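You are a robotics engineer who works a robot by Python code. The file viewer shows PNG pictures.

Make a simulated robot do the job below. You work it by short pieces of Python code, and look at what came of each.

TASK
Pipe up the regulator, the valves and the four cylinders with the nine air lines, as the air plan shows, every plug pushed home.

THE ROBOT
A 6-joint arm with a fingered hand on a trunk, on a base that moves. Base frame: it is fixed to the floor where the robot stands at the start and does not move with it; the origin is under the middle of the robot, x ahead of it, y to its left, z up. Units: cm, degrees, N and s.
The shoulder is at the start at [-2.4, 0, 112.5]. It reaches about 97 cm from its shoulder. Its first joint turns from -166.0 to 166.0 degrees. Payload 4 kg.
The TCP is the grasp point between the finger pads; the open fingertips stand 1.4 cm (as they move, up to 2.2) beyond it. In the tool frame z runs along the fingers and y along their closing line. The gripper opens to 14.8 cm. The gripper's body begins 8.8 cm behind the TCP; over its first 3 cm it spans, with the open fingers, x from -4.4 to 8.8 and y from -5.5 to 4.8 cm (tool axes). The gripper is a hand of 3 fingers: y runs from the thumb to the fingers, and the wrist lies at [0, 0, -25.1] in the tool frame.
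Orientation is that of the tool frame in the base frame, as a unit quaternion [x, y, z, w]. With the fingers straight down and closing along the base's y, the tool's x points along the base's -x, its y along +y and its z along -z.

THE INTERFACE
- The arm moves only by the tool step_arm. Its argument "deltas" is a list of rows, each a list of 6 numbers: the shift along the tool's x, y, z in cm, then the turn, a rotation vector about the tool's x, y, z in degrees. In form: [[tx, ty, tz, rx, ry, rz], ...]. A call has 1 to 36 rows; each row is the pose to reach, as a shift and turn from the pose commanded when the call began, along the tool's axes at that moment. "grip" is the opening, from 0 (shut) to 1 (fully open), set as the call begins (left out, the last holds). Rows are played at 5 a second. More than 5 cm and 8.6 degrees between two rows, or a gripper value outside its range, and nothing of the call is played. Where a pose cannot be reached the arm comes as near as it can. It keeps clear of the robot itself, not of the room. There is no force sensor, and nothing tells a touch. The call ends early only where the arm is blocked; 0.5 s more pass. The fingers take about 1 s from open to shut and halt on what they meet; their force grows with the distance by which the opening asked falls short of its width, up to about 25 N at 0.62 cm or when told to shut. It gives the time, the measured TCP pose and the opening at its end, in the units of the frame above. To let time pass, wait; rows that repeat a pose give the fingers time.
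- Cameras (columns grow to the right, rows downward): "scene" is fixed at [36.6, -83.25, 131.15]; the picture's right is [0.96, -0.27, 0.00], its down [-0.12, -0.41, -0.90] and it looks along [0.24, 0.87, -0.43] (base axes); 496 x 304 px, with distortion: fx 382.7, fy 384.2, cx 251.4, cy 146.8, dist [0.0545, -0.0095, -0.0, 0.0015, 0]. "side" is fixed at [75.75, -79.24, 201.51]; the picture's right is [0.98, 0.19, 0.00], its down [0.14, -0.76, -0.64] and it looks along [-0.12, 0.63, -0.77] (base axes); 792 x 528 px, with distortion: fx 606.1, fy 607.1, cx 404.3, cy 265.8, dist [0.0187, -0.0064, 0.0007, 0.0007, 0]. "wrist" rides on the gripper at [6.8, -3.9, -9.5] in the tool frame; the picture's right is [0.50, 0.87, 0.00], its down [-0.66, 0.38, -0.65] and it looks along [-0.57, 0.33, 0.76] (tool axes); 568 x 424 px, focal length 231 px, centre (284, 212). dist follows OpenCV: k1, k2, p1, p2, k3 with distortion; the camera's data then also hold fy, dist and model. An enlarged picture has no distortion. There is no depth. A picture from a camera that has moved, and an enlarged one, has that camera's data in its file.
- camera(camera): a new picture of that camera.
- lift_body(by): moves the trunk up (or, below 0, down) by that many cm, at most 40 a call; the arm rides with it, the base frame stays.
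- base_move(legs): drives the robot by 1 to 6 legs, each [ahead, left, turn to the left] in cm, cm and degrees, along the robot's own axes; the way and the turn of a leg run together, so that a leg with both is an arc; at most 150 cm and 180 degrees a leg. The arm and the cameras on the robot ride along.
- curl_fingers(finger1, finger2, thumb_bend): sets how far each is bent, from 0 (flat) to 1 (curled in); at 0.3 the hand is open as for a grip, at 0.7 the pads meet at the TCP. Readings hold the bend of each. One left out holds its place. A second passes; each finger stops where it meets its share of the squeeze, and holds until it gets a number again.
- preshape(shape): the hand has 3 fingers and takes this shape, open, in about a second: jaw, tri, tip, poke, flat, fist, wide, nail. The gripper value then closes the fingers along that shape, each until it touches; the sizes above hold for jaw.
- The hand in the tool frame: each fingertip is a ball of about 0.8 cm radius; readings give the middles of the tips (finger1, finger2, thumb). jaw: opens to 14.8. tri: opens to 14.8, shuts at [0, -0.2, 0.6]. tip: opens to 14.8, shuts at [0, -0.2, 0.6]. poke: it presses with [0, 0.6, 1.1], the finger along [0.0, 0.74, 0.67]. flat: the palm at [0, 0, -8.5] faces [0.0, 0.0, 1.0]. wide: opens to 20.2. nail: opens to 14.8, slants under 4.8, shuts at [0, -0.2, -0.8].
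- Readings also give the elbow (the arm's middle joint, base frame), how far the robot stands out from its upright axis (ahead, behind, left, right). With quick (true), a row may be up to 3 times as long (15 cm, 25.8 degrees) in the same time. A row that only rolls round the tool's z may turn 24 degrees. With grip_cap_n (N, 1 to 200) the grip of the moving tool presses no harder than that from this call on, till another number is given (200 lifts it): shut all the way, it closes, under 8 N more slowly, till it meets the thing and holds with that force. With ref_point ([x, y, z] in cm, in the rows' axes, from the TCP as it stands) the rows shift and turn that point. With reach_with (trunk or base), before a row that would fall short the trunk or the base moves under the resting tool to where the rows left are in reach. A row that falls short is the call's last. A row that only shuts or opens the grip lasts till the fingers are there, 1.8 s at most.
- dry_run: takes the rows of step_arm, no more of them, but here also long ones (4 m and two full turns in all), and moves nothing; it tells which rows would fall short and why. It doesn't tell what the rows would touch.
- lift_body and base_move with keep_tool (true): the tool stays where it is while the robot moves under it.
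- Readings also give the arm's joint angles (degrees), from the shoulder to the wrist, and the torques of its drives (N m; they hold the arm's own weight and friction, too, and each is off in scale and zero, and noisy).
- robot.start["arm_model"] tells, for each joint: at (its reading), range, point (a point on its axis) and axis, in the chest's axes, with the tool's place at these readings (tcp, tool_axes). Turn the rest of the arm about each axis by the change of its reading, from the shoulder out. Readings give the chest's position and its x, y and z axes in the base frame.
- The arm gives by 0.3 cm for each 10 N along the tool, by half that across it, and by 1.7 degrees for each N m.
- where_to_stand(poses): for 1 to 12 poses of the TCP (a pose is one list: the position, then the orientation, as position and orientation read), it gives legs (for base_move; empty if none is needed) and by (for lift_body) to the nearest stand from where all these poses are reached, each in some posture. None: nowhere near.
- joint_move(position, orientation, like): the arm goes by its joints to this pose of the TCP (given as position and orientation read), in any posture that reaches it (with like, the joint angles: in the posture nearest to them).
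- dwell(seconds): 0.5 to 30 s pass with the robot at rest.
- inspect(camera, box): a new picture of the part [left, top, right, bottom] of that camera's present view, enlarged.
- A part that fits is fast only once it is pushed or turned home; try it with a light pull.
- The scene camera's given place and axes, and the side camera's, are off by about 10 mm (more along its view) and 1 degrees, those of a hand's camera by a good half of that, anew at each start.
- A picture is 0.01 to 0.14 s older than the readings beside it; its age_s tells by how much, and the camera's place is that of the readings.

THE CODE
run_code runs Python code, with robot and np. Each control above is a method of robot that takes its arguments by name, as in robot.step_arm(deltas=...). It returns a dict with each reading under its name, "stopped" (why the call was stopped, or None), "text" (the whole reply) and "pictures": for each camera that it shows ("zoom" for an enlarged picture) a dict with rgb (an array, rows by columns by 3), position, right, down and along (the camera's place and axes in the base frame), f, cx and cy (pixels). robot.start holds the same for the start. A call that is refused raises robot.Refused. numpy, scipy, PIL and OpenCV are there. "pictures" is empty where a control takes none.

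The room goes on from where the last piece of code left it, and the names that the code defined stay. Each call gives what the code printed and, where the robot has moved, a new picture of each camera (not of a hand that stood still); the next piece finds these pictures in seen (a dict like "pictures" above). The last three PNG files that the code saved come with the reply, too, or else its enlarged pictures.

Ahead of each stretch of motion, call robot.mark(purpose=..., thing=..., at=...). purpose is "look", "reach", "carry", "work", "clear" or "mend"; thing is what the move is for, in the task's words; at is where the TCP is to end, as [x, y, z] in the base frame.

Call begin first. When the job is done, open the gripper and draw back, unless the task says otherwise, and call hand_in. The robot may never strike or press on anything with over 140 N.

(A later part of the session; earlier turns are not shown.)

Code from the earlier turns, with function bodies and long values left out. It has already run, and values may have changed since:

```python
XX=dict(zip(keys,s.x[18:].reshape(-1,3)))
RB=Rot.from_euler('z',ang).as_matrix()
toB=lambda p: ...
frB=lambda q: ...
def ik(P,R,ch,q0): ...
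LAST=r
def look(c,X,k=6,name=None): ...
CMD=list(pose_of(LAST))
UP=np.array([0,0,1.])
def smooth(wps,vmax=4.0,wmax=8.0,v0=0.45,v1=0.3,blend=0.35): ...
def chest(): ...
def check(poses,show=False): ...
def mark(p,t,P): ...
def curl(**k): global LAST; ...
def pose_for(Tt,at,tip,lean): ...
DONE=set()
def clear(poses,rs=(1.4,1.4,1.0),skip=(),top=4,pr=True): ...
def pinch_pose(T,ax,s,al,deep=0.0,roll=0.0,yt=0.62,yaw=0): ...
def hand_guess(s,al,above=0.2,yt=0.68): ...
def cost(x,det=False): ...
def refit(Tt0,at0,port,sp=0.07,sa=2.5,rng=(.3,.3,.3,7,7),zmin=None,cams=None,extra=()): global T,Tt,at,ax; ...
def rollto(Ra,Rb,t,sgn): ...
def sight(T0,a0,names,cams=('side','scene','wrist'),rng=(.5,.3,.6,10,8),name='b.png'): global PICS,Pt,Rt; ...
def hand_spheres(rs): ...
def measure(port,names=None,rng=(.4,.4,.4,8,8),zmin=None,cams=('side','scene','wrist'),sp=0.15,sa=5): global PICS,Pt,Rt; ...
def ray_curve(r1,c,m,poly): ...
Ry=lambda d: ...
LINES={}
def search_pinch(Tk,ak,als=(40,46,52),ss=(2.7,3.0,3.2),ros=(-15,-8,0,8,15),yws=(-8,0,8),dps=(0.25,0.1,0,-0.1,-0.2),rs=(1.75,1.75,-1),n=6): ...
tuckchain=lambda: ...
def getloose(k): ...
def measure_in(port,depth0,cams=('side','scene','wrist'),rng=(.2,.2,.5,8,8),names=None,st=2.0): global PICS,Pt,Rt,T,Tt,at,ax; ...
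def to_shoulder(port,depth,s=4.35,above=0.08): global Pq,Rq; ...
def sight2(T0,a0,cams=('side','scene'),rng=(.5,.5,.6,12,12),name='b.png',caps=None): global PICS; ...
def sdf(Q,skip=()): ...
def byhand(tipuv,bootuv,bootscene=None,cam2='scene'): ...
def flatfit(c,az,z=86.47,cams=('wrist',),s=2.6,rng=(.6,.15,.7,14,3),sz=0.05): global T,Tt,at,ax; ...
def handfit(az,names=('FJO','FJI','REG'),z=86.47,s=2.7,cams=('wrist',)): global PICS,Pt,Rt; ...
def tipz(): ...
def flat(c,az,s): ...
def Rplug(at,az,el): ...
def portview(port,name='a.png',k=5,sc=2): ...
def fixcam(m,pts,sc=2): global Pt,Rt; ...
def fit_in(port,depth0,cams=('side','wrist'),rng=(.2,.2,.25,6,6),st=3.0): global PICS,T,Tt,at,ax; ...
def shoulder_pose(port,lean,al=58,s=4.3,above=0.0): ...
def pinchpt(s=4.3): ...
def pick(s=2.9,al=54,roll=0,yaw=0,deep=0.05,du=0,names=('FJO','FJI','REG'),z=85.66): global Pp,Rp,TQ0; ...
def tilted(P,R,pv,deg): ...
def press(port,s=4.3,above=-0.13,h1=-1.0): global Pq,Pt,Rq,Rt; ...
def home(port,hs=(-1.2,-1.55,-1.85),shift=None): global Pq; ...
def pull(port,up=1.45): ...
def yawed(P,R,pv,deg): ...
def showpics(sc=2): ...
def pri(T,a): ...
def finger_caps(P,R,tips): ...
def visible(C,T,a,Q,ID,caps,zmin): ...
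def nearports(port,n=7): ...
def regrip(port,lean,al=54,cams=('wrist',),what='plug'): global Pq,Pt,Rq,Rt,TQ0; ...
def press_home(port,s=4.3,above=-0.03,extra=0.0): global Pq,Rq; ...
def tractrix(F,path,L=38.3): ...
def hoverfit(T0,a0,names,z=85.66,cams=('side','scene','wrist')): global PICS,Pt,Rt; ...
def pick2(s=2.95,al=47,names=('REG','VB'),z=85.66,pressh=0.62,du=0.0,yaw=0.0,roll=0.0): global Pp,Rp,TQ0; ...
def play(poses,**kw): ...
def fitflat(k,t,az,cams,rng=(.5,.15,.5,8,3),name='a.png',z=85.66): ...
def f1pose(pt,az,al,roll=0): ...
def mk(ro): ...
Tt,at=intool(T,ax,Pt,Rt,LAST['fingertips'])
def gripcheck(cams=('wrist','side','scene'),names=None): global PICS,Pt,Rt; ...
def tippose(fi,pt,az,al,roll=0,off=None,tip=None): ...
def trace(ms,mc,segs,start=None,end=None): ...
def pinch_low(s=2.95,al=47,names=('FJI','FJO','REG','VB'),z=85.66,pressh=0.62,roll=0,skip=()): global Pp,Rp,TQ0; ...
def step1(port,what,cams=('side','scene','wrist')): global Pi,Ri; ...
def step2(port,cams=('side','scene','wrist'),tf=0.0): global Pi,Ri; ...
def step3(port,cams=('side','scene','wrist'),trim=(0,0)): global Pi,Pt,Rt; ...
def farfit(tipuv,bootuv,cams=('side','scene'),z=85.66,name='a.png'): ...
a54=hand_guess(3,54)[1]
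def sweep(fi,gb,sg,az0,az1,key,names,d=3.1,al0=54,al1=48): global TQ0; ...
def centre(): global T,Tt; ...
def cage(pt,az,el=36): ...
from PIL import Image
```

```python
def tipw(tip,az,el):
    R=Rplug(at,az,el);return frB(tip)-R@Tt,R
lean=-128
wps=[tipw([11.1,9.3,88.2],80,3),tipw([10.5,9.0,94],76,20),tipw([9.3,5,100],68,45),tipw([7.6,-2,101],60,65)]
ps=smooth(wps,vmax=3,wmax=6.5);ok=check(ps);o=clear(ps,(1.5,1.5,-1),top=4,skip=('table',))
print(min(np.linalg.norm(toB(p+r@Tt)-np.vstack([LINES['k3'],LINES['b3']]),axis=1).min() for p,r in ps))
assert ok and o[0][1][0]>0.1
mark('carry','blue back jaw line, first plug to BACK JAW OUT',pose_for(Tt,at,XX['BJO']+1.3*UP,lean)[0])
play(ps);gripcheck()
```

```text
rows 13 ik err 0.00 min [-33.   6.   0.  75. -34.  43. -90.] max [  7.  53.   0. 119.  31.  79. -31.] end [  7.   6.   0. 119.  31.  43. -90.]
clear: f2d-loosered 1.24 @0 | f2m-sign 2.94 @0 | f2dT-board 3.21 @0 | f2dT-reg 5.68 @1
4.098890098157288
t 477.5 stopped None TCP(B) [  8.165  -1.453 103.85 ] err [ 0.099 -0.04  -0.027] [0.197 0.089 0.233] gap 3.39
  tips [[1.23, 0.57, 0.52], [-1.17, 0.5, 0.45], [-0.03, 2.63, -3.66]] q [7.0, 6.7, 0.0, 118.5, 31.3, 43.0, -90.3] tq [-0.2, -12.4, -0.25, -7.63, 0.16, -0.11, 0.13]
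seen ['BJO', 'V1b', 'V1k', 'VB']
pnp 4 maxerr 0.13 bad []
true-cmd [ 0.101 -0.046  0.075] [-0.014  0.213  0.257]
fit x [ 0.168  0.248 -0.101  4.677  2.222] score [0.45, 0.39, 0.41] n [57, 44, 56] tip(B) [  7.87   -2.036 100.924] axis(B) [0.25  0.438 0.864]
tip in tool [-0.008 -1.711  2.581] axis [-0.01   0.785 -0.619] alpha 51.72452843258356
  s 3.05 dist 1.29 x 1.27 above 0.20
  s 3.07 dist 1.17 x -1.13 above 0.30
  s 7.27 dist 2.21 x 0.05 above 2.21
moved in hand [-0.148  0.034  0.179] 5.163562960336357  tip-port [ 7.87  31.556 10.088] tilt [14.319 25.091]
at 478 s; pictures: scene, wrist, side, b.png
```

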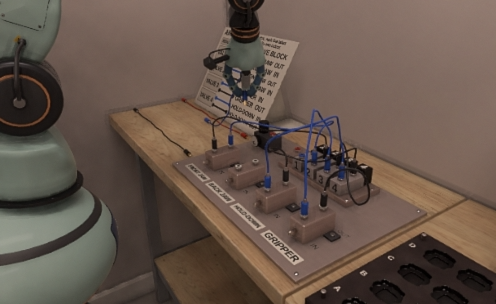

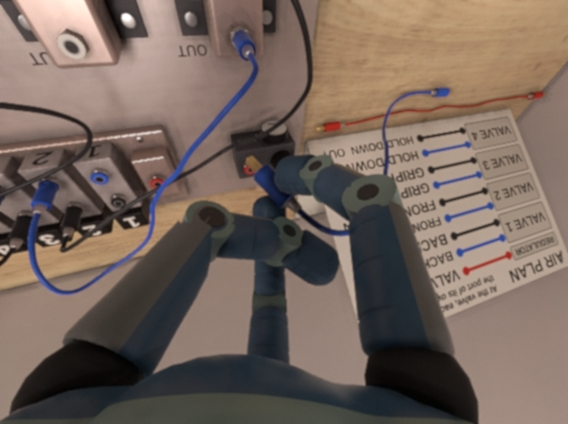

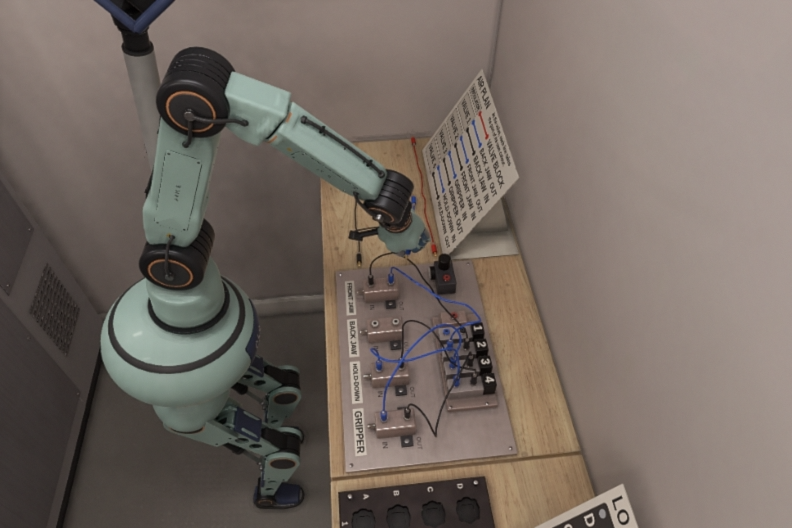

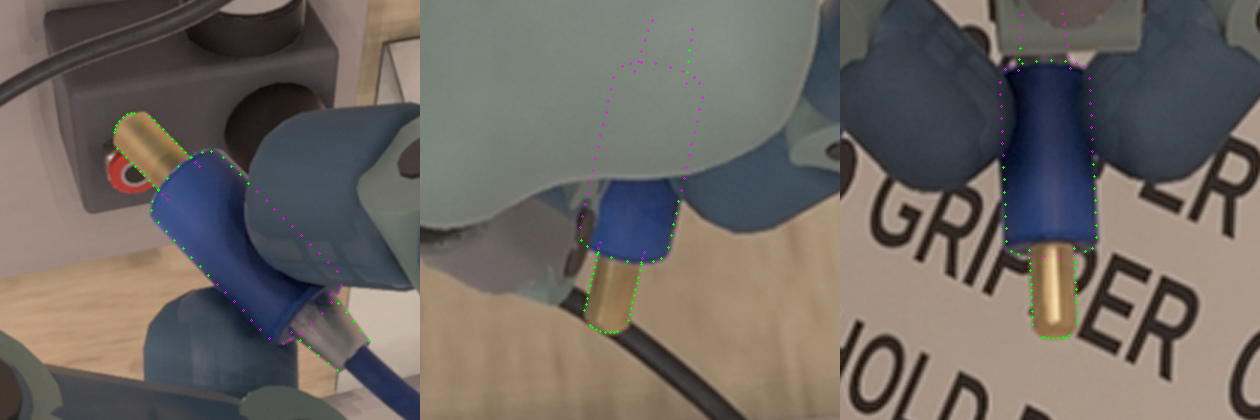

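```python
Ph,Rh=pose_for(Tt,at,XX['BJO']+1.3*UP,lean)
wps=[tipw([5.2,-9.3,99],54,84),(Ph+2.2*UP,Rh),(Ph,Rh)]
ps=smooth(wps,vmax=3,wmax=6.5);ok=check(ps);o=clear(ps,(1.5,1.5,-1),top=4)
print(min(np.linalg.norm(toB(p+r@Tt)-np.vstack([LINES['k3'],LINES['b3']]),axis=1).min() for p,r in ps))
assert ok and o[0][1][0]>-0.6
play(ps);TQ0=list(LAST['joint torques'])
measure('BJO',sp=.35,sa=10,rng=(.7,.7,.5,14,14));m=portview('BJO')
```

```text
rows 9 ik err 0.00 min [  10.    6.    0.  121.   37.   43. -160.] max [ 38.  25.   0. 131.  79.  59. -97.] end [  38.   25.    0.  131.   79.   58. -160.]
clear: f2d-linek1 0.83 @8 | palm-lineb2 1.38 @8 | thp-plugHDI 3.19 @8 | f1dT-portBJO 3.70 @8
3.323997718482645
t 480.1 stopped None TCP(B) [  3.667 -11.81   94.93 ] err [-0.315  0.125 -0.144] [0.068 0.233 0.106] gap 3.39
  tips [[1.23, 0.57, 0.52], [-1.1, 0.58, 0.47], [-0.03, 2.63, -3.66]] q [38.3, 25.5, 0.0, 131.5, 78.8, 58.0, -160.3] tq [1.17, -15.05, -0.17, -4.26, 0.18, 0.53, 0.15]
seen ['BJO', 'BJI']
pnp 2 maxerr 0.12 bad []
true-cmd [-0.154  0.013 -0.053] [0.071 0.169 0.008]
fit x [ 0.015  0.014  0.005  0.079 -0.392] score [0.28, 0, 0.36] n [19, 0, 57] tip(B) [  4.46  -11.162  92.082] axis(B) [-0.004  0.     1.   ]
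tip in tool [-0.017 -1.693  2.598] axis [-0.004  0.783 -0.622] alpha 51.546406389195575
  s 3.06 dist 1.28 x 1.26 above 0.22
  s 3.11 dist 1.10 x -1.07 above 0.25
  s 7.28 dist 2.21 x 0.02 above 2.21
moved in hand [-0.01   0.019  0.016] 0.400025215364037  tip-port [-0.141  0.03   1.25 ] tilt [-0.223  0.008]
at 480 s; pictures: scene, wrist, side, b.png, a.png
```

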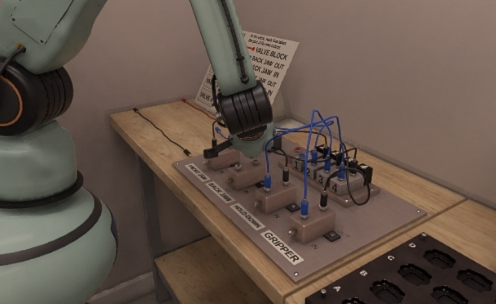

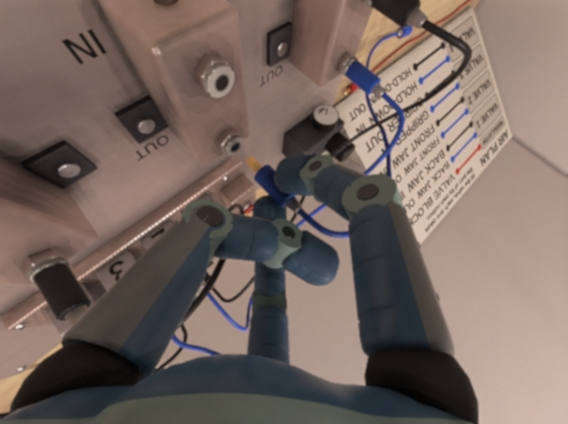

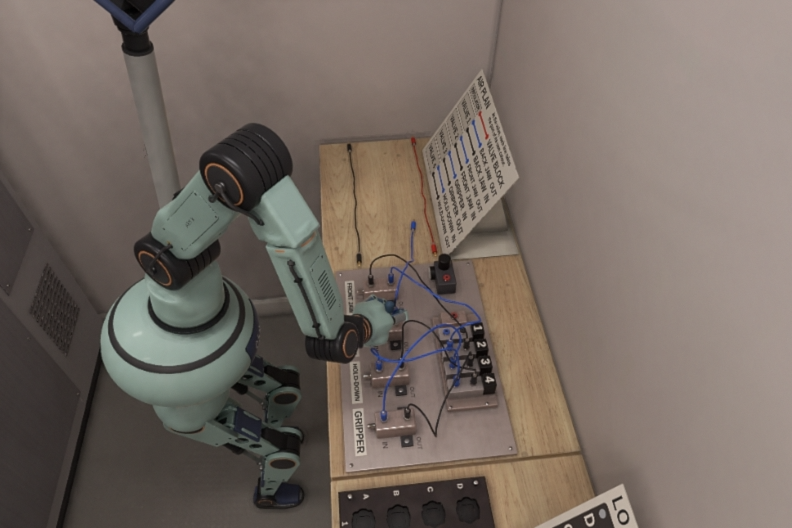

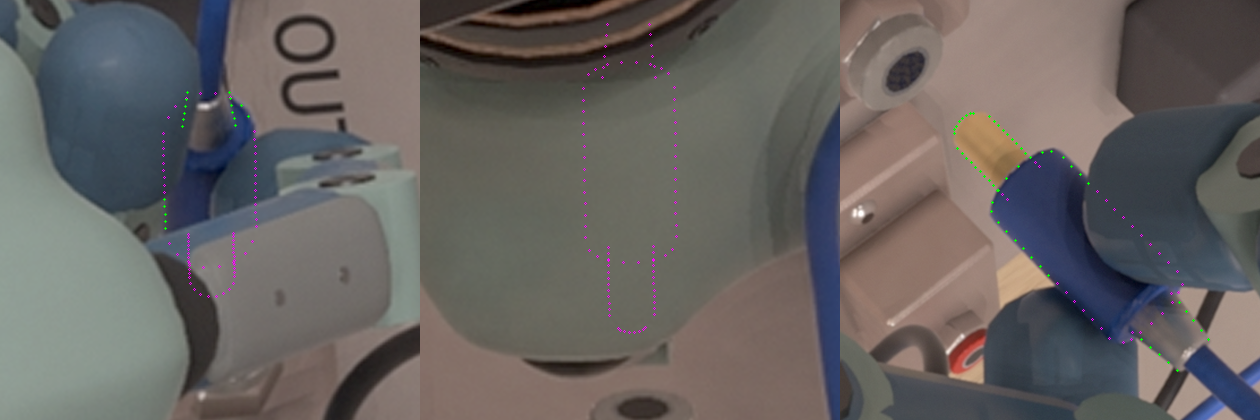

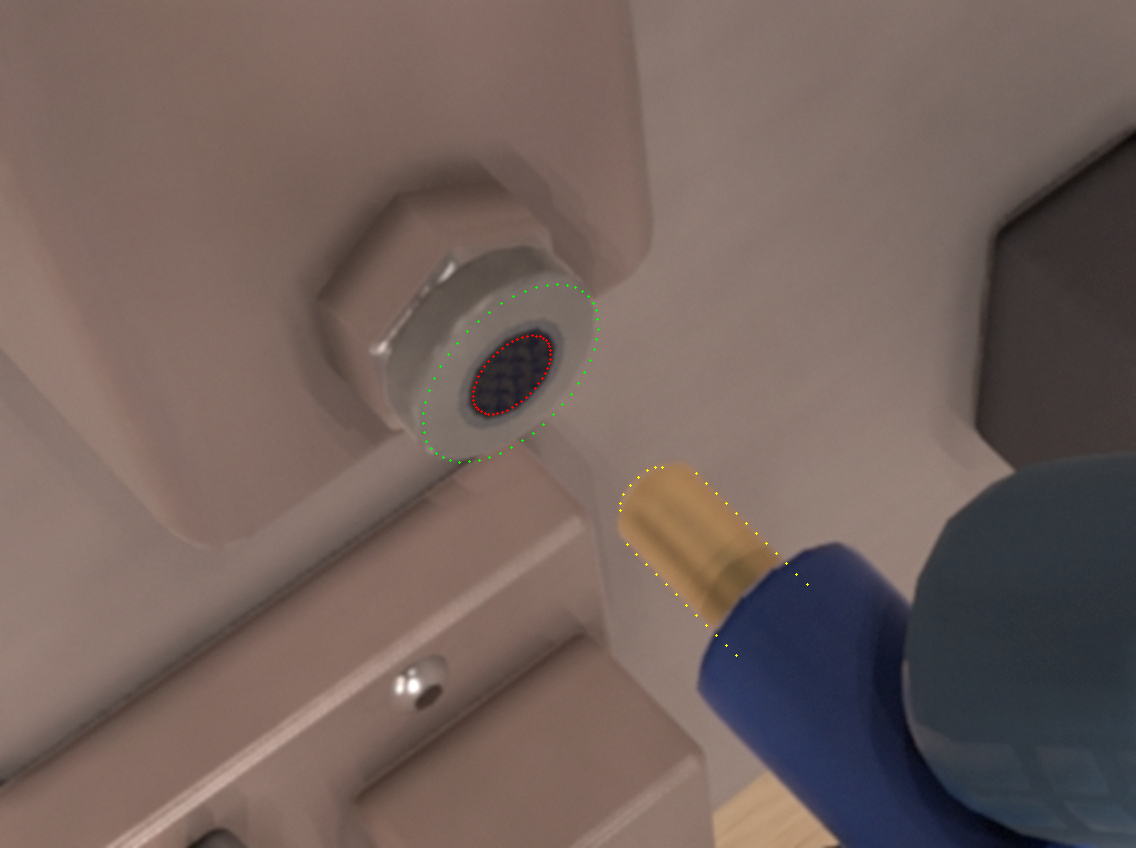

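```python
step1('BJO','blue back jaw line, first plug into BACK JAW OUT',cams=('side','wrist'))
```

```text
t 481.1 stopped None TCP(B) [  4.004 -12.007  94.04 ] err [-0.13  -0.041 -0.085] [-0.099  0.032 -0.035] gap 3.39
  tips [[1.23, 0.57, 0.52], [-1.1, 0.58, 0.47], [-0.03, 2.63, -3.66]] q [38.1, 27.1, 0.0, 130.9, 79.6, 57.7, -161.4] tq [0.95, -15.8, -0.1, -4.12, 0.19, 0.61, 0.11]
[ 0.064 -0.155 -0.423]
seen ['BJO', 'BJI']
pnp 2 maxerr 0.35 bad []
true-cmd [-0.133 -0.073  0.01 ] [-0.022  0.116  0.074]
fit x [ 0.012  0.035 -0.018 -0.315 -0.604] score [0.27, 0.36] n [19, 57] tip(B) [  4.672 -11.264  91.176] axis(B) [-0.011 -0.004  1.   ]
tip in tool [-0.044 -1.68   2.643] axis [ 0.001  0.776 -0.63 ] alpha 50.92861412570291
  s 3.09 dist 1.29 x 1.27 above 0.23
  s 3.12 dist 1.09 x -1.06 above 0.26
  s 7.32 dist 2.18 x 0.01 above 2.18
moved in hand [-0.026  0.013  0.046] 0.681203121262494  tip-port [ 0.071 -0.072  0.344] tilt [-0.657 -0.222]
at 481 s; pictures: scene, wrist, side, b.png, a.png
```

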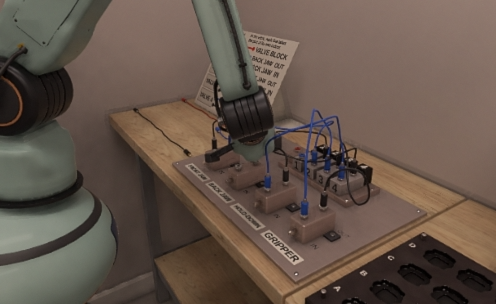

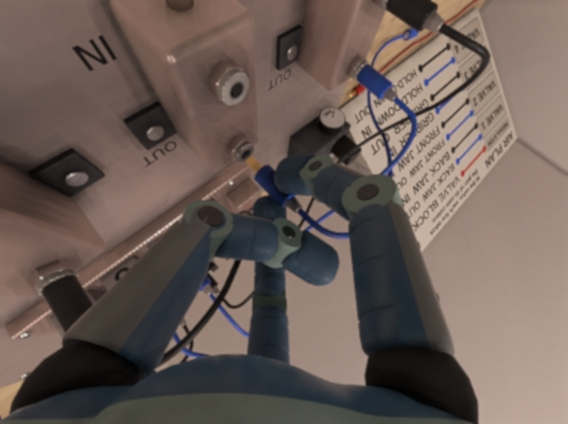

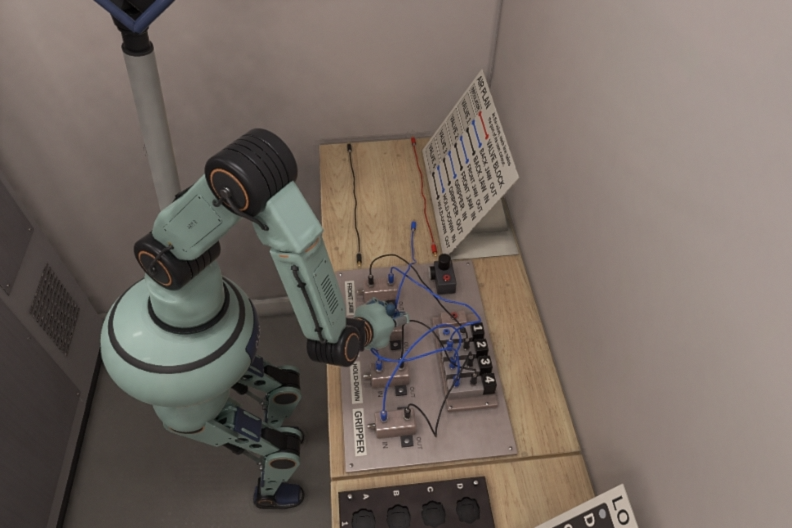

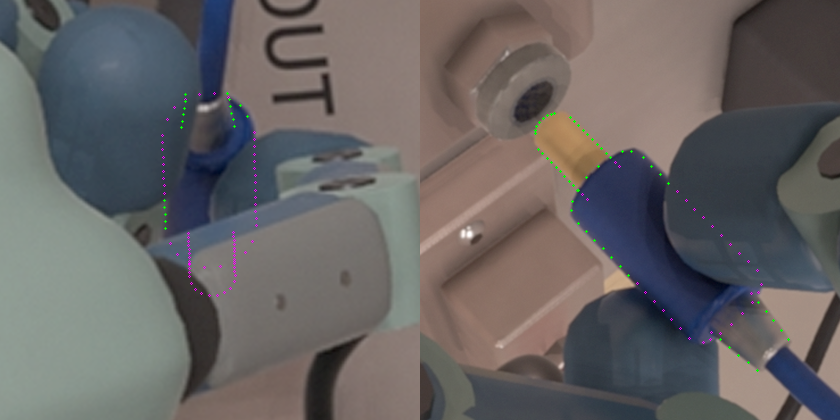

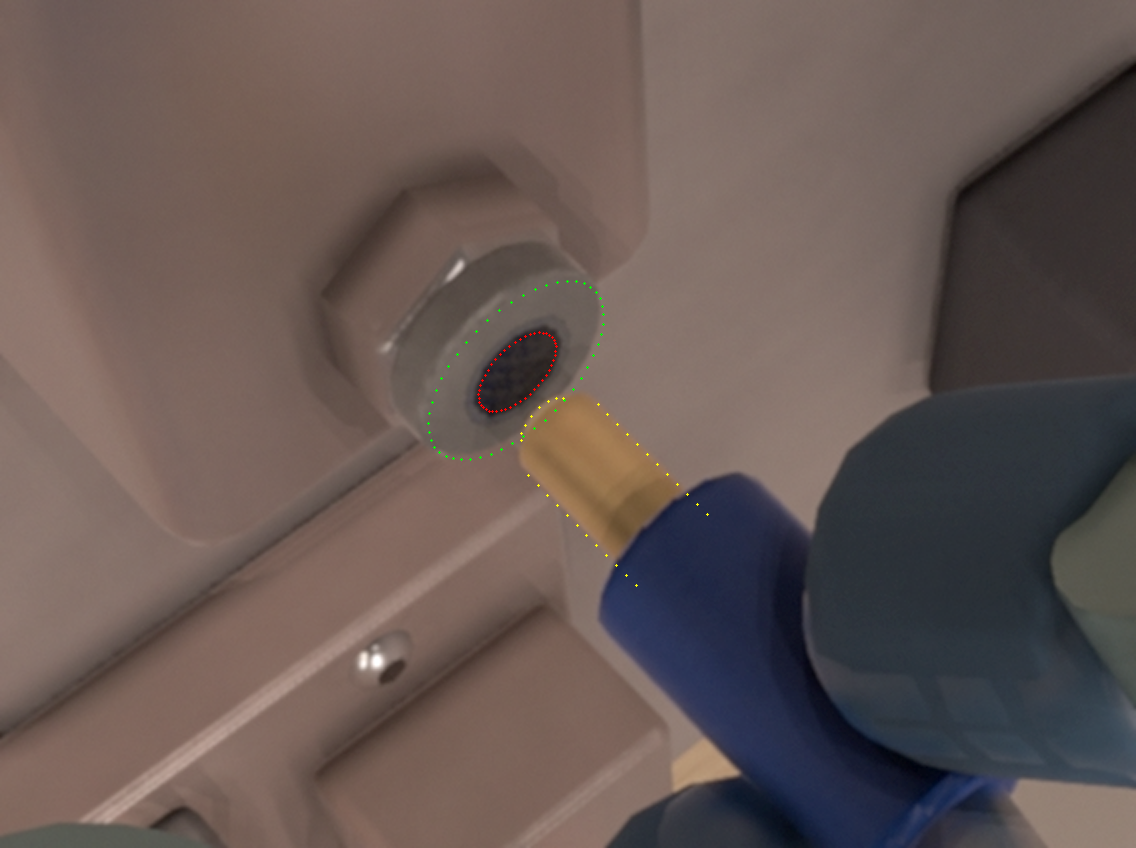

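```python
step2('BJO',cams=('side','wrist'))
```

```text
t 481.9 stopped None TCP(B) [  3.968 -12.09   93.64 ] err [-0.094 -0.196  0.009] [-0.075  0.08   0.115] gap 3.39
  tips [[1.23, 0.57, 0.52], [-1.1, 0.58, 0.47], [-0.03, 2.63, -3.66]] q [38.0, 27.8, 0.0, 131.0, 80.2, 57.5, -162.5] tq [1.33, -14.89, -0.32, -3.65, 0.18, 0.6, 0.06]
[ 0.332 -0.298 -0.119]
seen ['BJI']
pnp 1 maxerr 0.03 bad []
true-cmd [-0.148 -0.135  0.076] [-0.096  0.041  0.115]
fit x [ 0.011  0.013 -0.007  0.056  0.674] score [0.24, 0.37] n [21, 47] tip(B) [  4.588 -11.248  90.74 ] axis(B) [-0.001 -0.002  1.   ]
tip in tool [-0.037 -1.681  2.653] axis [-0.008  0.781 -0.624] alpha 51.383430923599114
  s 3.08 dist 1.32 x 1.29 above 0.26
  s 3.14 dist 1.08 x -1.04 above 0.29
  s 7.31 dist 2.24 x 0.07 above 2.24
moved in hand [ 0.007 -0.001  0.01 ] 0.6758946666265261  tip-port [-0.013 -0.056 -0.091] tilt [-0.059 -0.093]
at 482 s; pictures: scene, wrist, side, b.png, a.png
```

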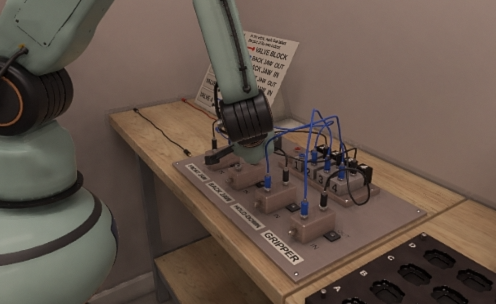

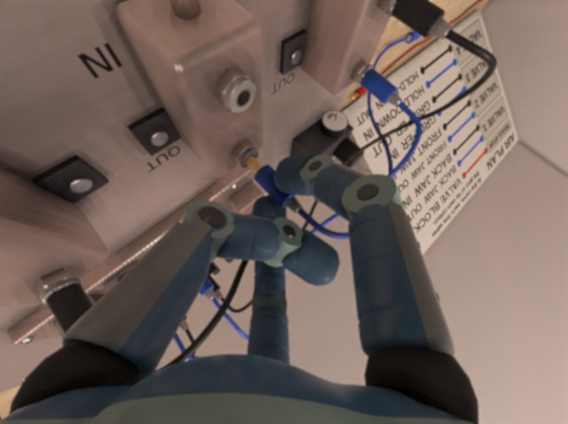

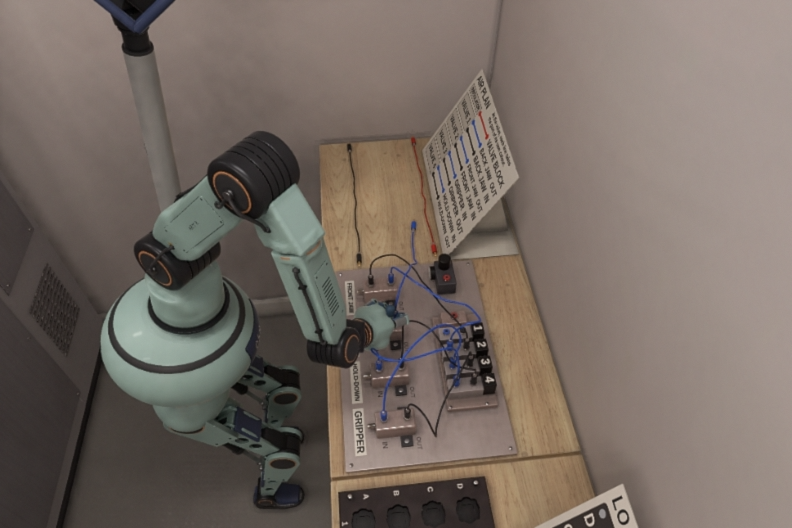

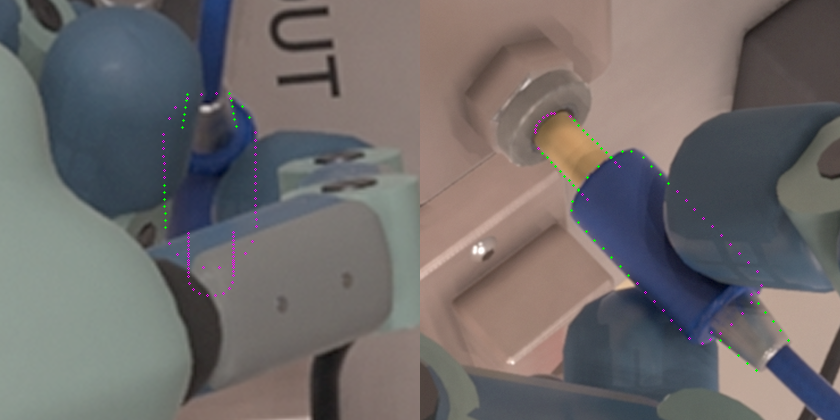

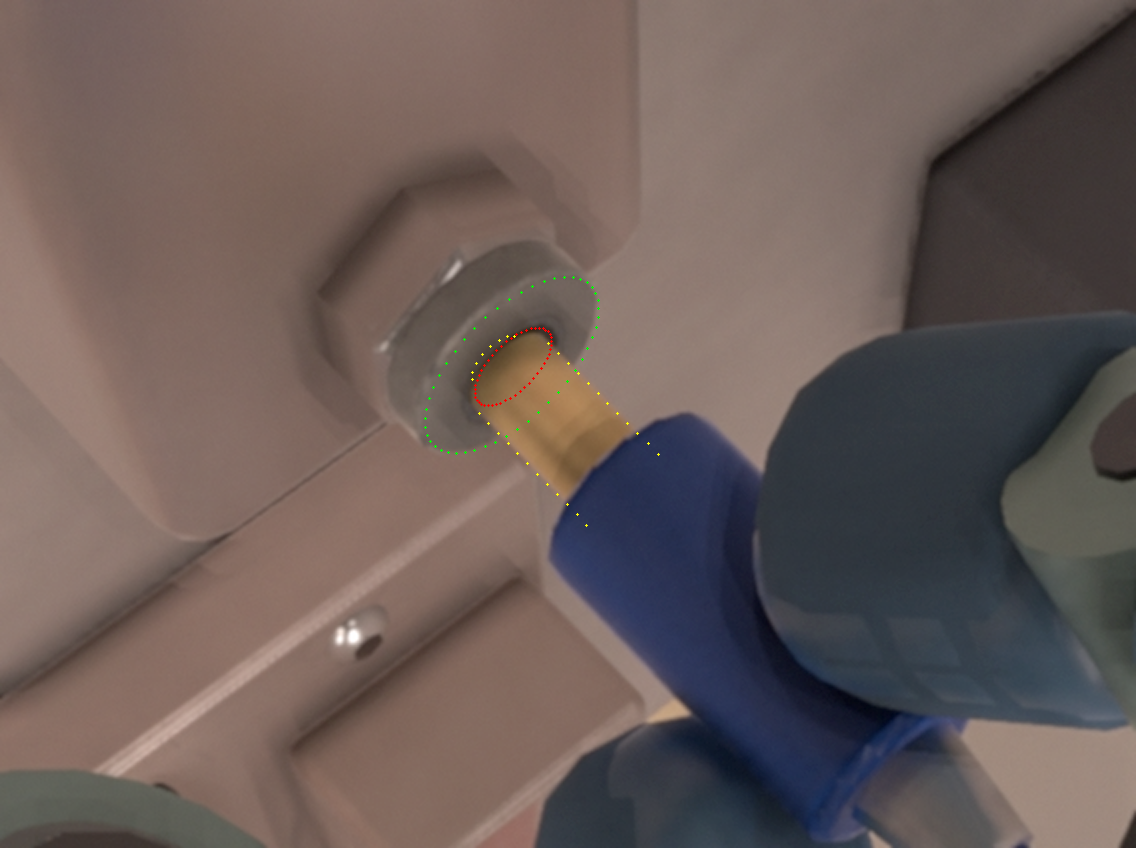

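```python
step3('BJO',cams=('side','wrist'),trim=(0.0,0.04))
```

```text
t 482.7 stopped None TCP(B) [  3.786 -12.003  92.95 ] err [-0.277 -0.149  0.019] [ 0.13   0.142 -0.198] gap 3.34
  tips [[1.28, 0.57, 0.47], [-1.05, 0.57, 0.6], [-0.03, 2.63, -3.66]] q [38.0, 28.8, 0.0, 131.0, 80.8, 57.4, -163.4] tq [1.65, -14.1, -0.07, -3.32, -0.02, 0.04, 0.04]
[1.203 0.478 2.011]
seen ['BJI']
pnp 1 maxerr 0.02 bad []
true-cmd [-0.153 -0.077  0.153] [0.063 0.046 0.15 ]
fit x [ 0.04   0.009  0.002  1.836 -0.186] score [0.28, 0.39] n [22, 37] tip(B) [  4.614 -11.191  90.285] axis(B) [-0.003  0.032  0.999]
tip in tool [-0.093 -1.565  2.535] axis [ 0.016  0.798 -0.602] alpha 52.965350289629036
  s 2.97 dist 1.37 x 1.33 above 0.36
  s 2.85 dist 1.04 x -1.00 above 0.26
  s 7.08 dist 2.42 x -0.05 above 2.42
tip-port [ 0.013  0.002 -0.547] tilt [-0.186  1.835]
at 483 s; pictures: scene, wrist, side, b.png
```

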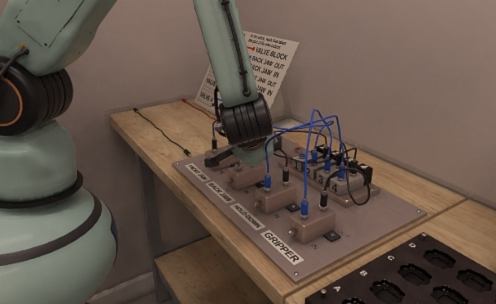

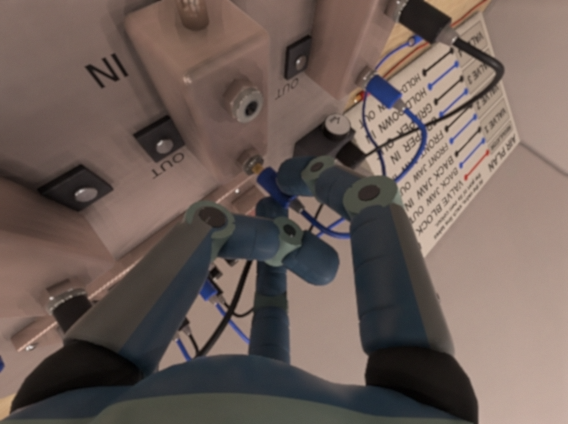

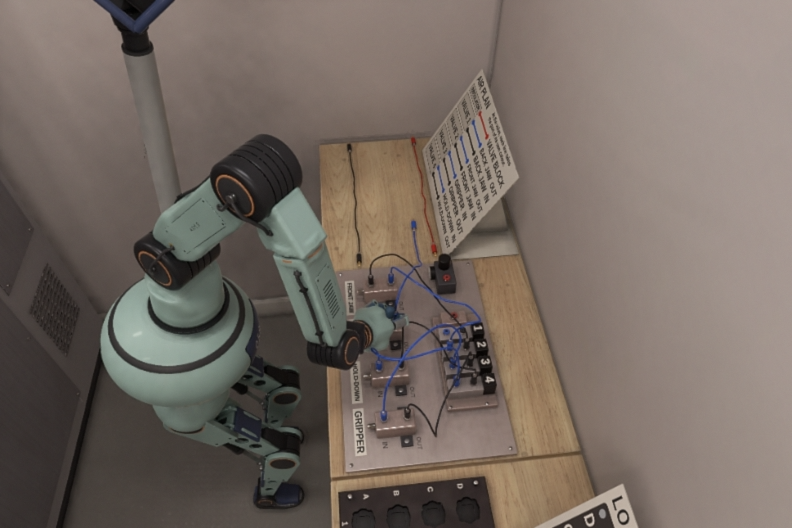

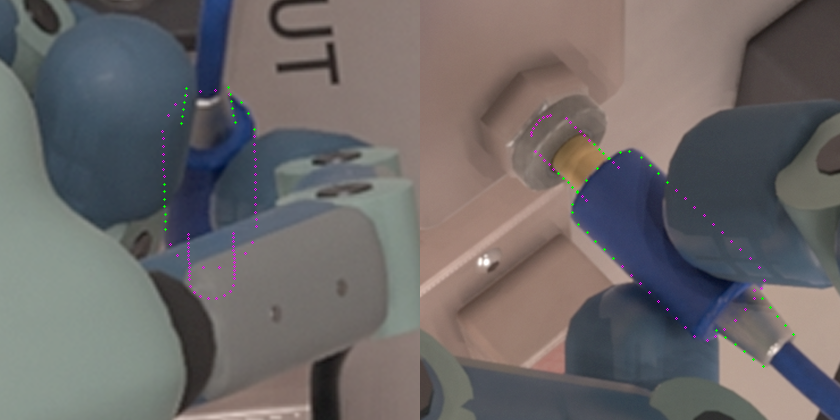

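```python
regrip('BJO',lean,53,('side','wrist'),'blue back jaw line, first plug')
```

```text
rows 3 ik err 0.00 min [  38.   27.    0.  131.   81.   58. -163.] max [  38.   28.    0.  131.   81.   59. -161.] end [  38.   27.    0.  131.   81.   59. -161.]
clear: palm-plugHDI 2.10 @0 | f1dT-BJ 3.24 @0 | f1dT-portBJI 3.49 @0
t 483.7 None bend [0.63, 0.64, 1.0] tips [[1.75, 0.99, 0.54], [-1.61, 0.9, 0.57], [-0.04, 2.68, -3.8]] err [-0.138 -0.003  0.069] tq [1.64, -15.9, -0.05, -4.03, 0.19, 0.64, 0.11]
t 484.7 stopped None TCP(B) [  4.234 -11.596  94.36 ] err [-0.149 -0.147 -0.084] [-0.121  0.268  0.213] gap 3.22
  tips [[1.67, 0.93, 0.6], [-1.7, 0.88, 0.58], [-0.04, 2.76, -3.54]] q [37.7, 27.0, 0.0, 131.2, 80.6, 58.6, -161.3] tq [2.14, -15.81, 0.02, -3.72, 0.1, 0.72, 0.12]
seen ['BJI', 'VB']
pnp 2 maxerr 0.08 bad []
true-cmd [-0.106 -0.058 -0.001] [-0.207  0.324  0.167]
fit x [ 0.032  0.    -0.017  2.026  0.31 ] score [0.51, 0.41] n [10, 60] tip(B) [  4.594 -11.203  90.268] axis(B) [0.005 0.035 0.999]
tip in tool [-0.073 -3.054  2.88 ] axis [ 0.02   0.813 -0.582] alpha 54.43579650803743
  s 4.60 dist 1.72 x 1.65 above -0.46
  s 4.50 dist 1.77 x -1.72 above -0.42
  s 8.46 dist 1.84 x -0.13 above 1.84
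tip-port [-0.006 -0.01  -0.563] tilt [0.309 2.025]
pinch point: s 4.32 above -0.16 side -0.01
at 485 s; pictures: scene, wrist, side, b.png
```

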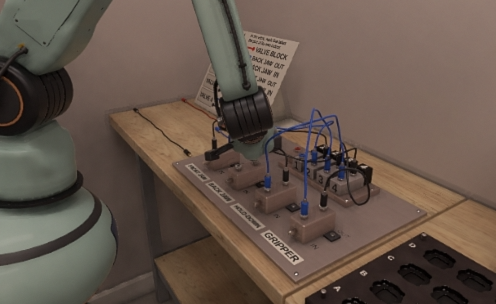

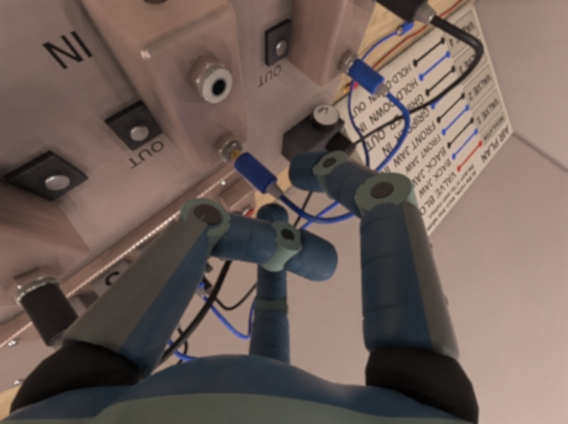

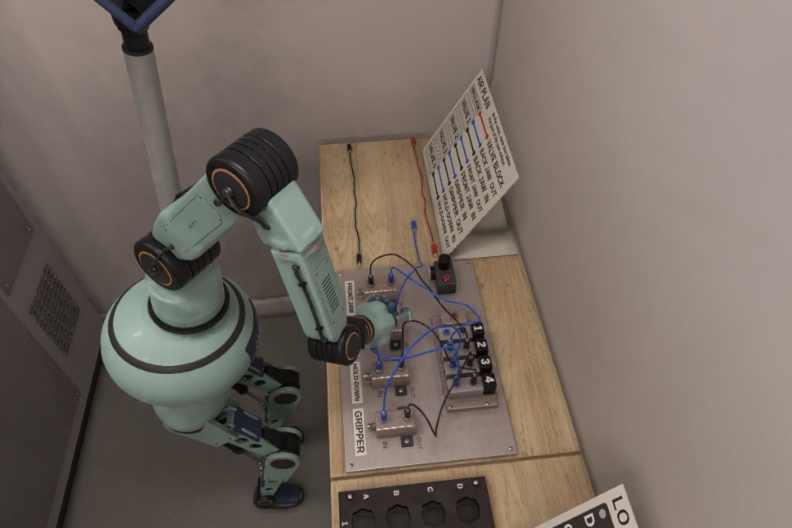

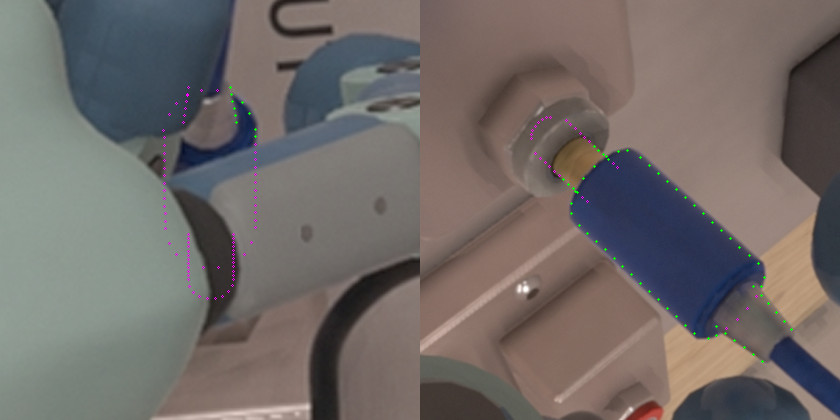

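```python
press_home('BJO',s=4.25,above=-0.16)
```

```text
t 485.7 None bend [0.71, 0.71, 1.0] tips [[0.87, 0.18, 0.24], [-0.67, 0.25, 0.22], [0.02, 2.66, -3.75]] err [-0.128  0.16   0.106] tq [2.2, -13.63, -0.5, -3.66, -0.15, -0.24, 0.06]
t 487.4 stopped None TCP(B) [  4.315 -11.538  93.26 ] err [-0.056  0.009  0.623] [ 0.079 -0.126 -0.03 ] gap 2.89
  tips [[0.76, 0.87, 0.3], [-0.67, 0.81, 0.3], [-0.02, 2.72, -3.47]] q [37.7, 29.3, 0.0, 130.8, 82.0, 58.6, -163.8] tq [2.03, -8.74, -0.35, -0.41, -1.14, -3.23, 0.06]
F [ 1.734  0.12  20.049]
at 487 s; pictures: scene, wrist, side, a.png
```

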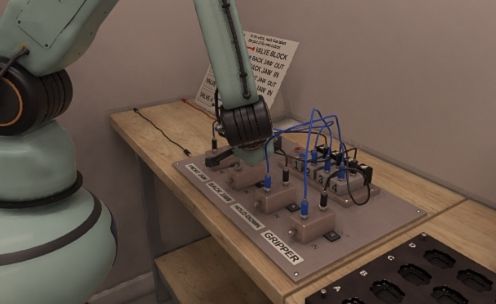

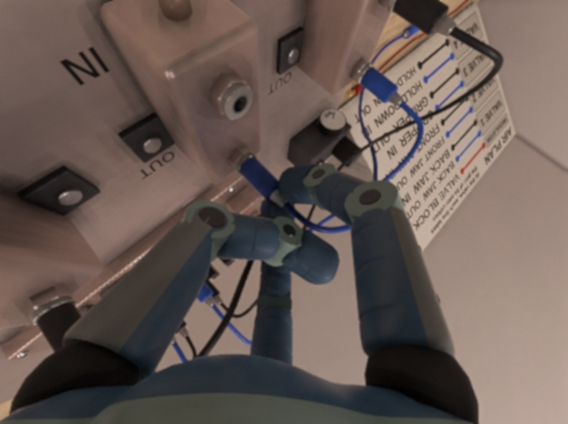

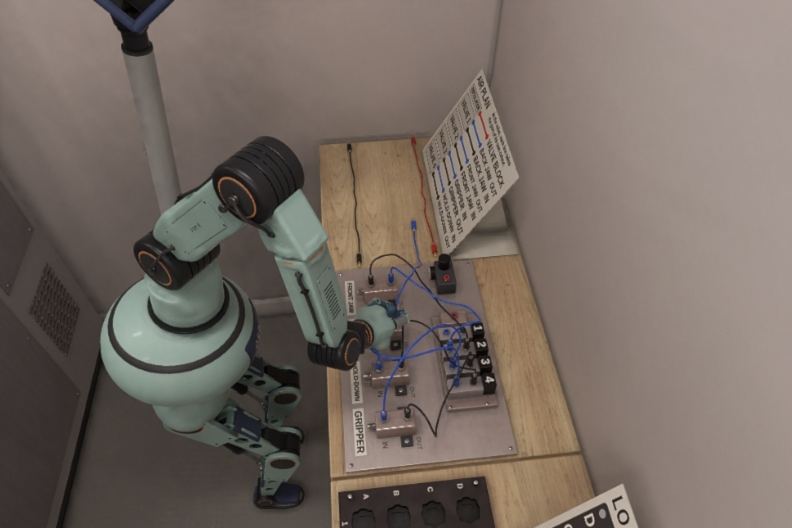

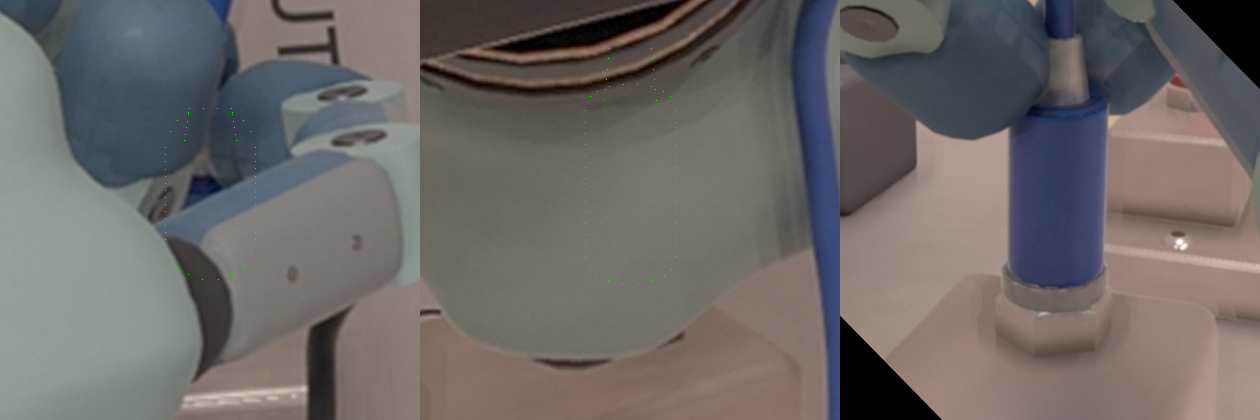

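```python
pull('BJO',1.45)
X=frB([10.5,19,85.7])
PICS={c:look(c,X,6) for c in ('side','scene')}
Image.fromarray(PICS['side']['rgb']).save('a.png')
```

```text
t 488.2 stopped None TCP(B) [  4.436 -11.177  93.88 ] err [-0.089  0.173 -0.207] [-0.328  0.202  0.273] gap 3.13
  tips [[0.79, 0.16, 0.33], [-0.7, -0.02, 0.17], [-0.02, 2.72, -3.47]] q [37.2, 27.8, 0.0, 130.9, 81.3, 58.3, -161.9] tq [2.67, -17.06, -0.3, -4.43, 0.08, 0.83, 0.12]
F [ 1.223  1.758 -2.364]
at 488 s; pictures: scene, wrist, side, b.png, a.png
```

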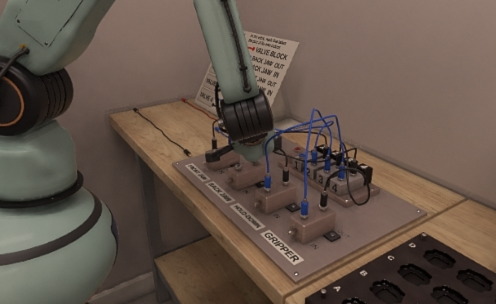

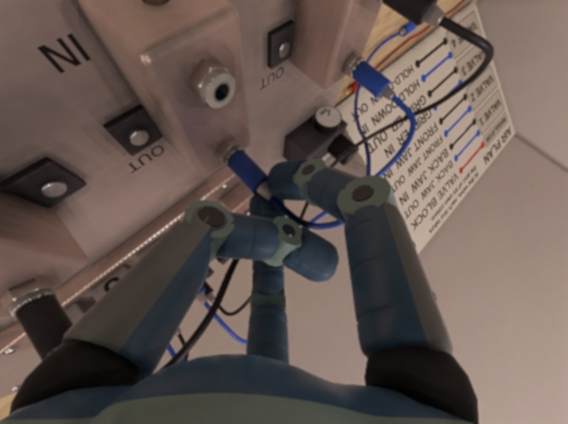

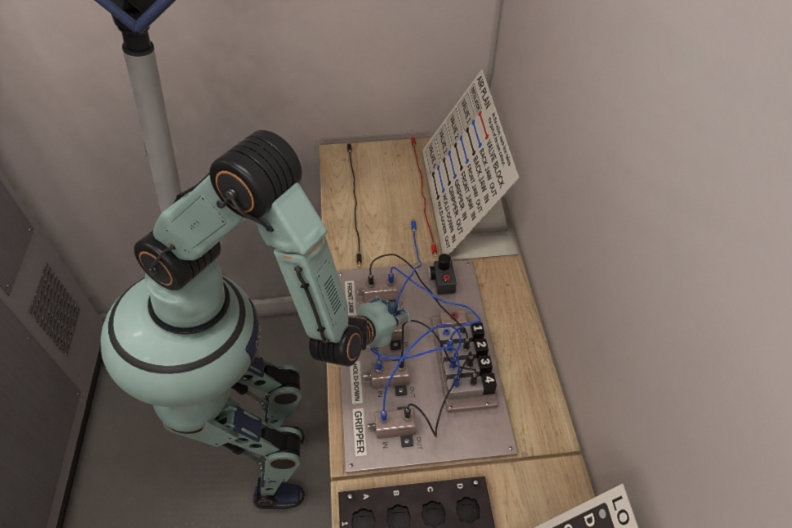

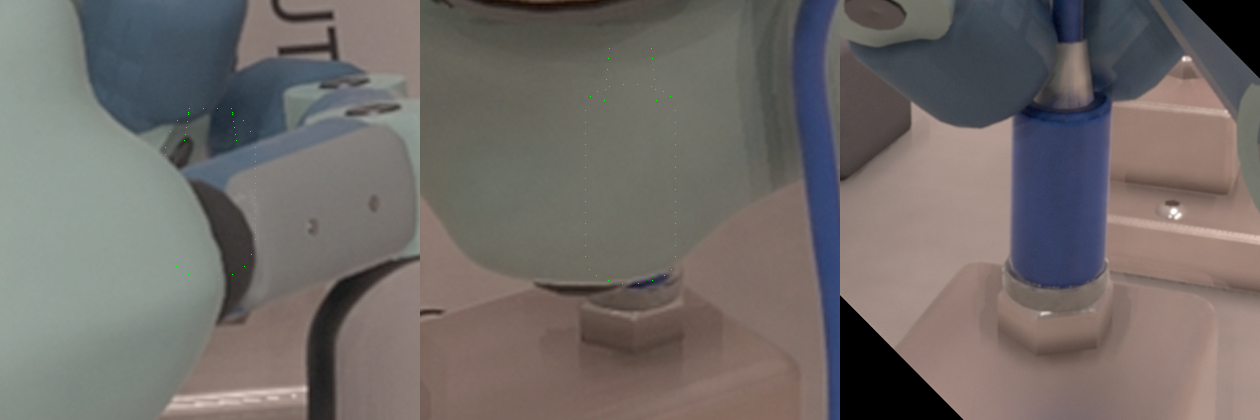

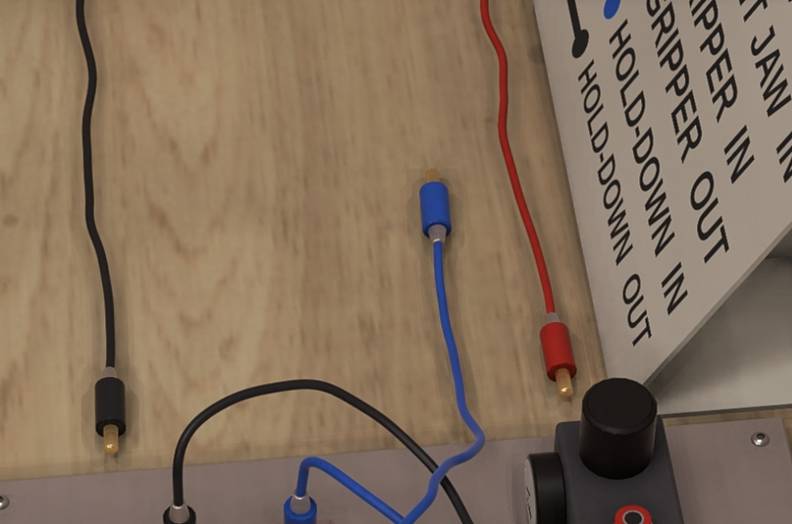

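```python
DONE.add('BJO')
Tf,af=farfit((432,169),(438,240))
b=af@RB;azf=np.degrees(np.arctan2(b[1],b[0]));print(azf)
for yaw in (0,-10,-20):
    Pf,Rf=pinch_pose(Tf,af,2.9,47,0,0,0.65,yaw);print(yaw,toB(Pf));clear([(Pf,Rf)],(1.8,1.8,-1),top=6,skip=('table',))
    q,e=ik(Pf,Rf,chest(),np.array([-10,40,0,90,20,50,140.]));print(q.round(),e)
```

```text
[12.778 24.305 85.66 ] [12.527 20.027 85.66 ] -93.35490455688915
fit x [ 0.014 -0.009  0.243 -0.307 -0.632] score [0.38, 0.4] n [74, 68] tip(B) [12.75  24.178 85.664] axis(B) [-0.053 -0.999 -0.011]
-93.04815977960156
0 [12.602 21.394 86.457]
clear: f1m-loosered 1.39 @0 | f1m-sign 2.04 @0 | wrist-25-linek3 3.87 @0 | wrist-16-knob 4.85 @0 | wrist-25-lineb3 4.95 @0 | wrist-12-reg 5.58 @0
[-10.  42.   0. 105.  74.  43.  38.] 7.63912982293894e-06
-10 [12.621 21.391 86.457]
clear: f1m-loosered 1.31 @0 | f1m-sign 2.51 @0 | wrist-25-linek3 2.63 @0 | wrist-25-lineb3 3.99 @0 | wrist-25-plugFJO 5.21 @0 | palm-reg 5.93 @0
[-11.  40.   0. 111.  88.  38.  33.] 1.0064909158716748e-05
-20 [12.64  21.385 86.457]
clear: f1m-loosered 1.69 @0 | wrist-25-linek3 1.81 @0 | f1d-sign 3.02 @0 | wrist-25-lineb3 4.02 @0 | wrist-25-plugFJO 4.95 @0 | f1p-board 6.11 @0
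[-13.  38.   0. 116. 105.  34.  26.] 1.2698537145405669e-05
at 488 s; pictures: a.png
```

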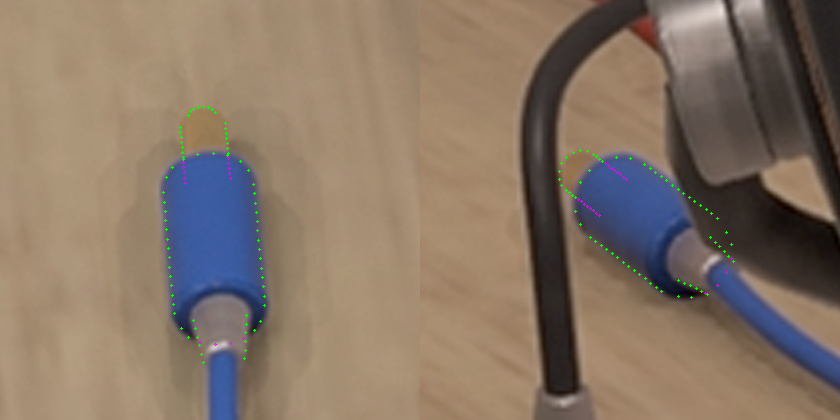

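```python
print(sorted(set(hand_spheres((1.8,1.8,-1))[1])))
Pf,Rf=pinch_pose(Tf,af,2.9,47,0,0,0.65,0);Ph=Pf+2.2*UP
W1=(CMD[0]-2.5*CMD[1][:,2]+0.3*UP,CMD[1])
wps=[W1,(frB([2.5,-11.5,102.5]),Rplug(a54,46,72)),(frB([5.5,0,106]),Rplug(a54,12,42)),(frB([9.5,14,100]),Rplug(a54,-55,26)),(Ph+3.5*UP+RB@[-0.5,-0.3,0],Rplug(a54,-88,3)),(Ph,Rf)]
ps=smooth(wps,vmax=4,wmax=8);ok=check(ps);o=clear(ps[3:],(1.8,1.8,-1),top=6)
```

```text
['cam', 'camarm', 'f1d', 'f1dT', 'f1m', 'f1p', 'f2d', 'f2dT', 'f2m', 'f2p', 'palm', 'thd', 'thdT', 'thm', 'thp', 'wrist-12', 'wrist-16', 'wrist-19', 'wrist-25']
rows 26 ik err 0.00 min [ -18.   -2.    0.   99.   -1.   34. -160.] max [ 40.  39.   0. 134.  78.  60.  68.] end [-10.  39.   0. 105.  72.  43.  41.]
clear: f1dT-table 1.73 @22 | f1m-sign 3.14 @22 | f1m-loosered 3.23 @22 | f2dT-linek3 5.53 @10 | wrist-12-knob 6.21 @22 | wrist-25-lineb3 6.57 @22
at 488 s; pictures: none, as the robot has not moved
```

```python
mark('clear','blue back jaw line, first plug',W1[0])
curl(finger1=0.652,finger2=0.652)
mark('reach','blue back jaw line, second plug',Pf)
play(ps)
hoverfit(Tf,af,['REG','S1','S2'])
```

```text
t 489.4 None bend [0.65, 0.65, 0.99] tips [[1.61, 0.92, 0.52], [-1.5, 0.87, 0.6], [-0.02, 2.72, -3.47]] err [-0.041 -0.009 -0.077] tq [1.64, -15.0, -0.19, -4.08, 0.14, 0.64, 0.11]
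t 495.1 stopped None TCP(B) [12.14  21.446 88.63 ] err [-0.461  0.052 -0.027] [-0.009  0.603  0.002] gap 3.21
  tips [[1.61, 0.92, 0.52], [-1.5, 0.87, 0.6], [-0.02, 2.72, -3.47]] q [-10.3, 39.1, 0.0, 105.4, 72.0, 43.5, 42.0] tq [-0.38, -20.71, -0.13, -5.4, 0.33, 0.28, 0.02]
seen []
true-cmd [-0.217 -0.262 -0.148] [0.014 0.52  0.012]
fit x [0.004 0.005 0.186 0.404 0.558] score [0, 0.51, 0.33] n [0, 47, 54] tip(B) [12.745 23.992 85.653] axis(B) [-0.06  -0.998  0.01 ]
tip in tool [ 0.234 -0.113  4.05 ] axis [-0.007  0.717 -0.697] alpha 45.82947010893779
  s 3.19 dist 2.29 x 1.40 above 1.81
  s 3.12 dist 2.48 x -1.71 above 1.79
  s 7.27 dist 3.43 x -0.20 above 3.42
az -93.45238213396884
[87.6  87.61]
at 495 s; pictures: scene, wrist, side, b.png
```

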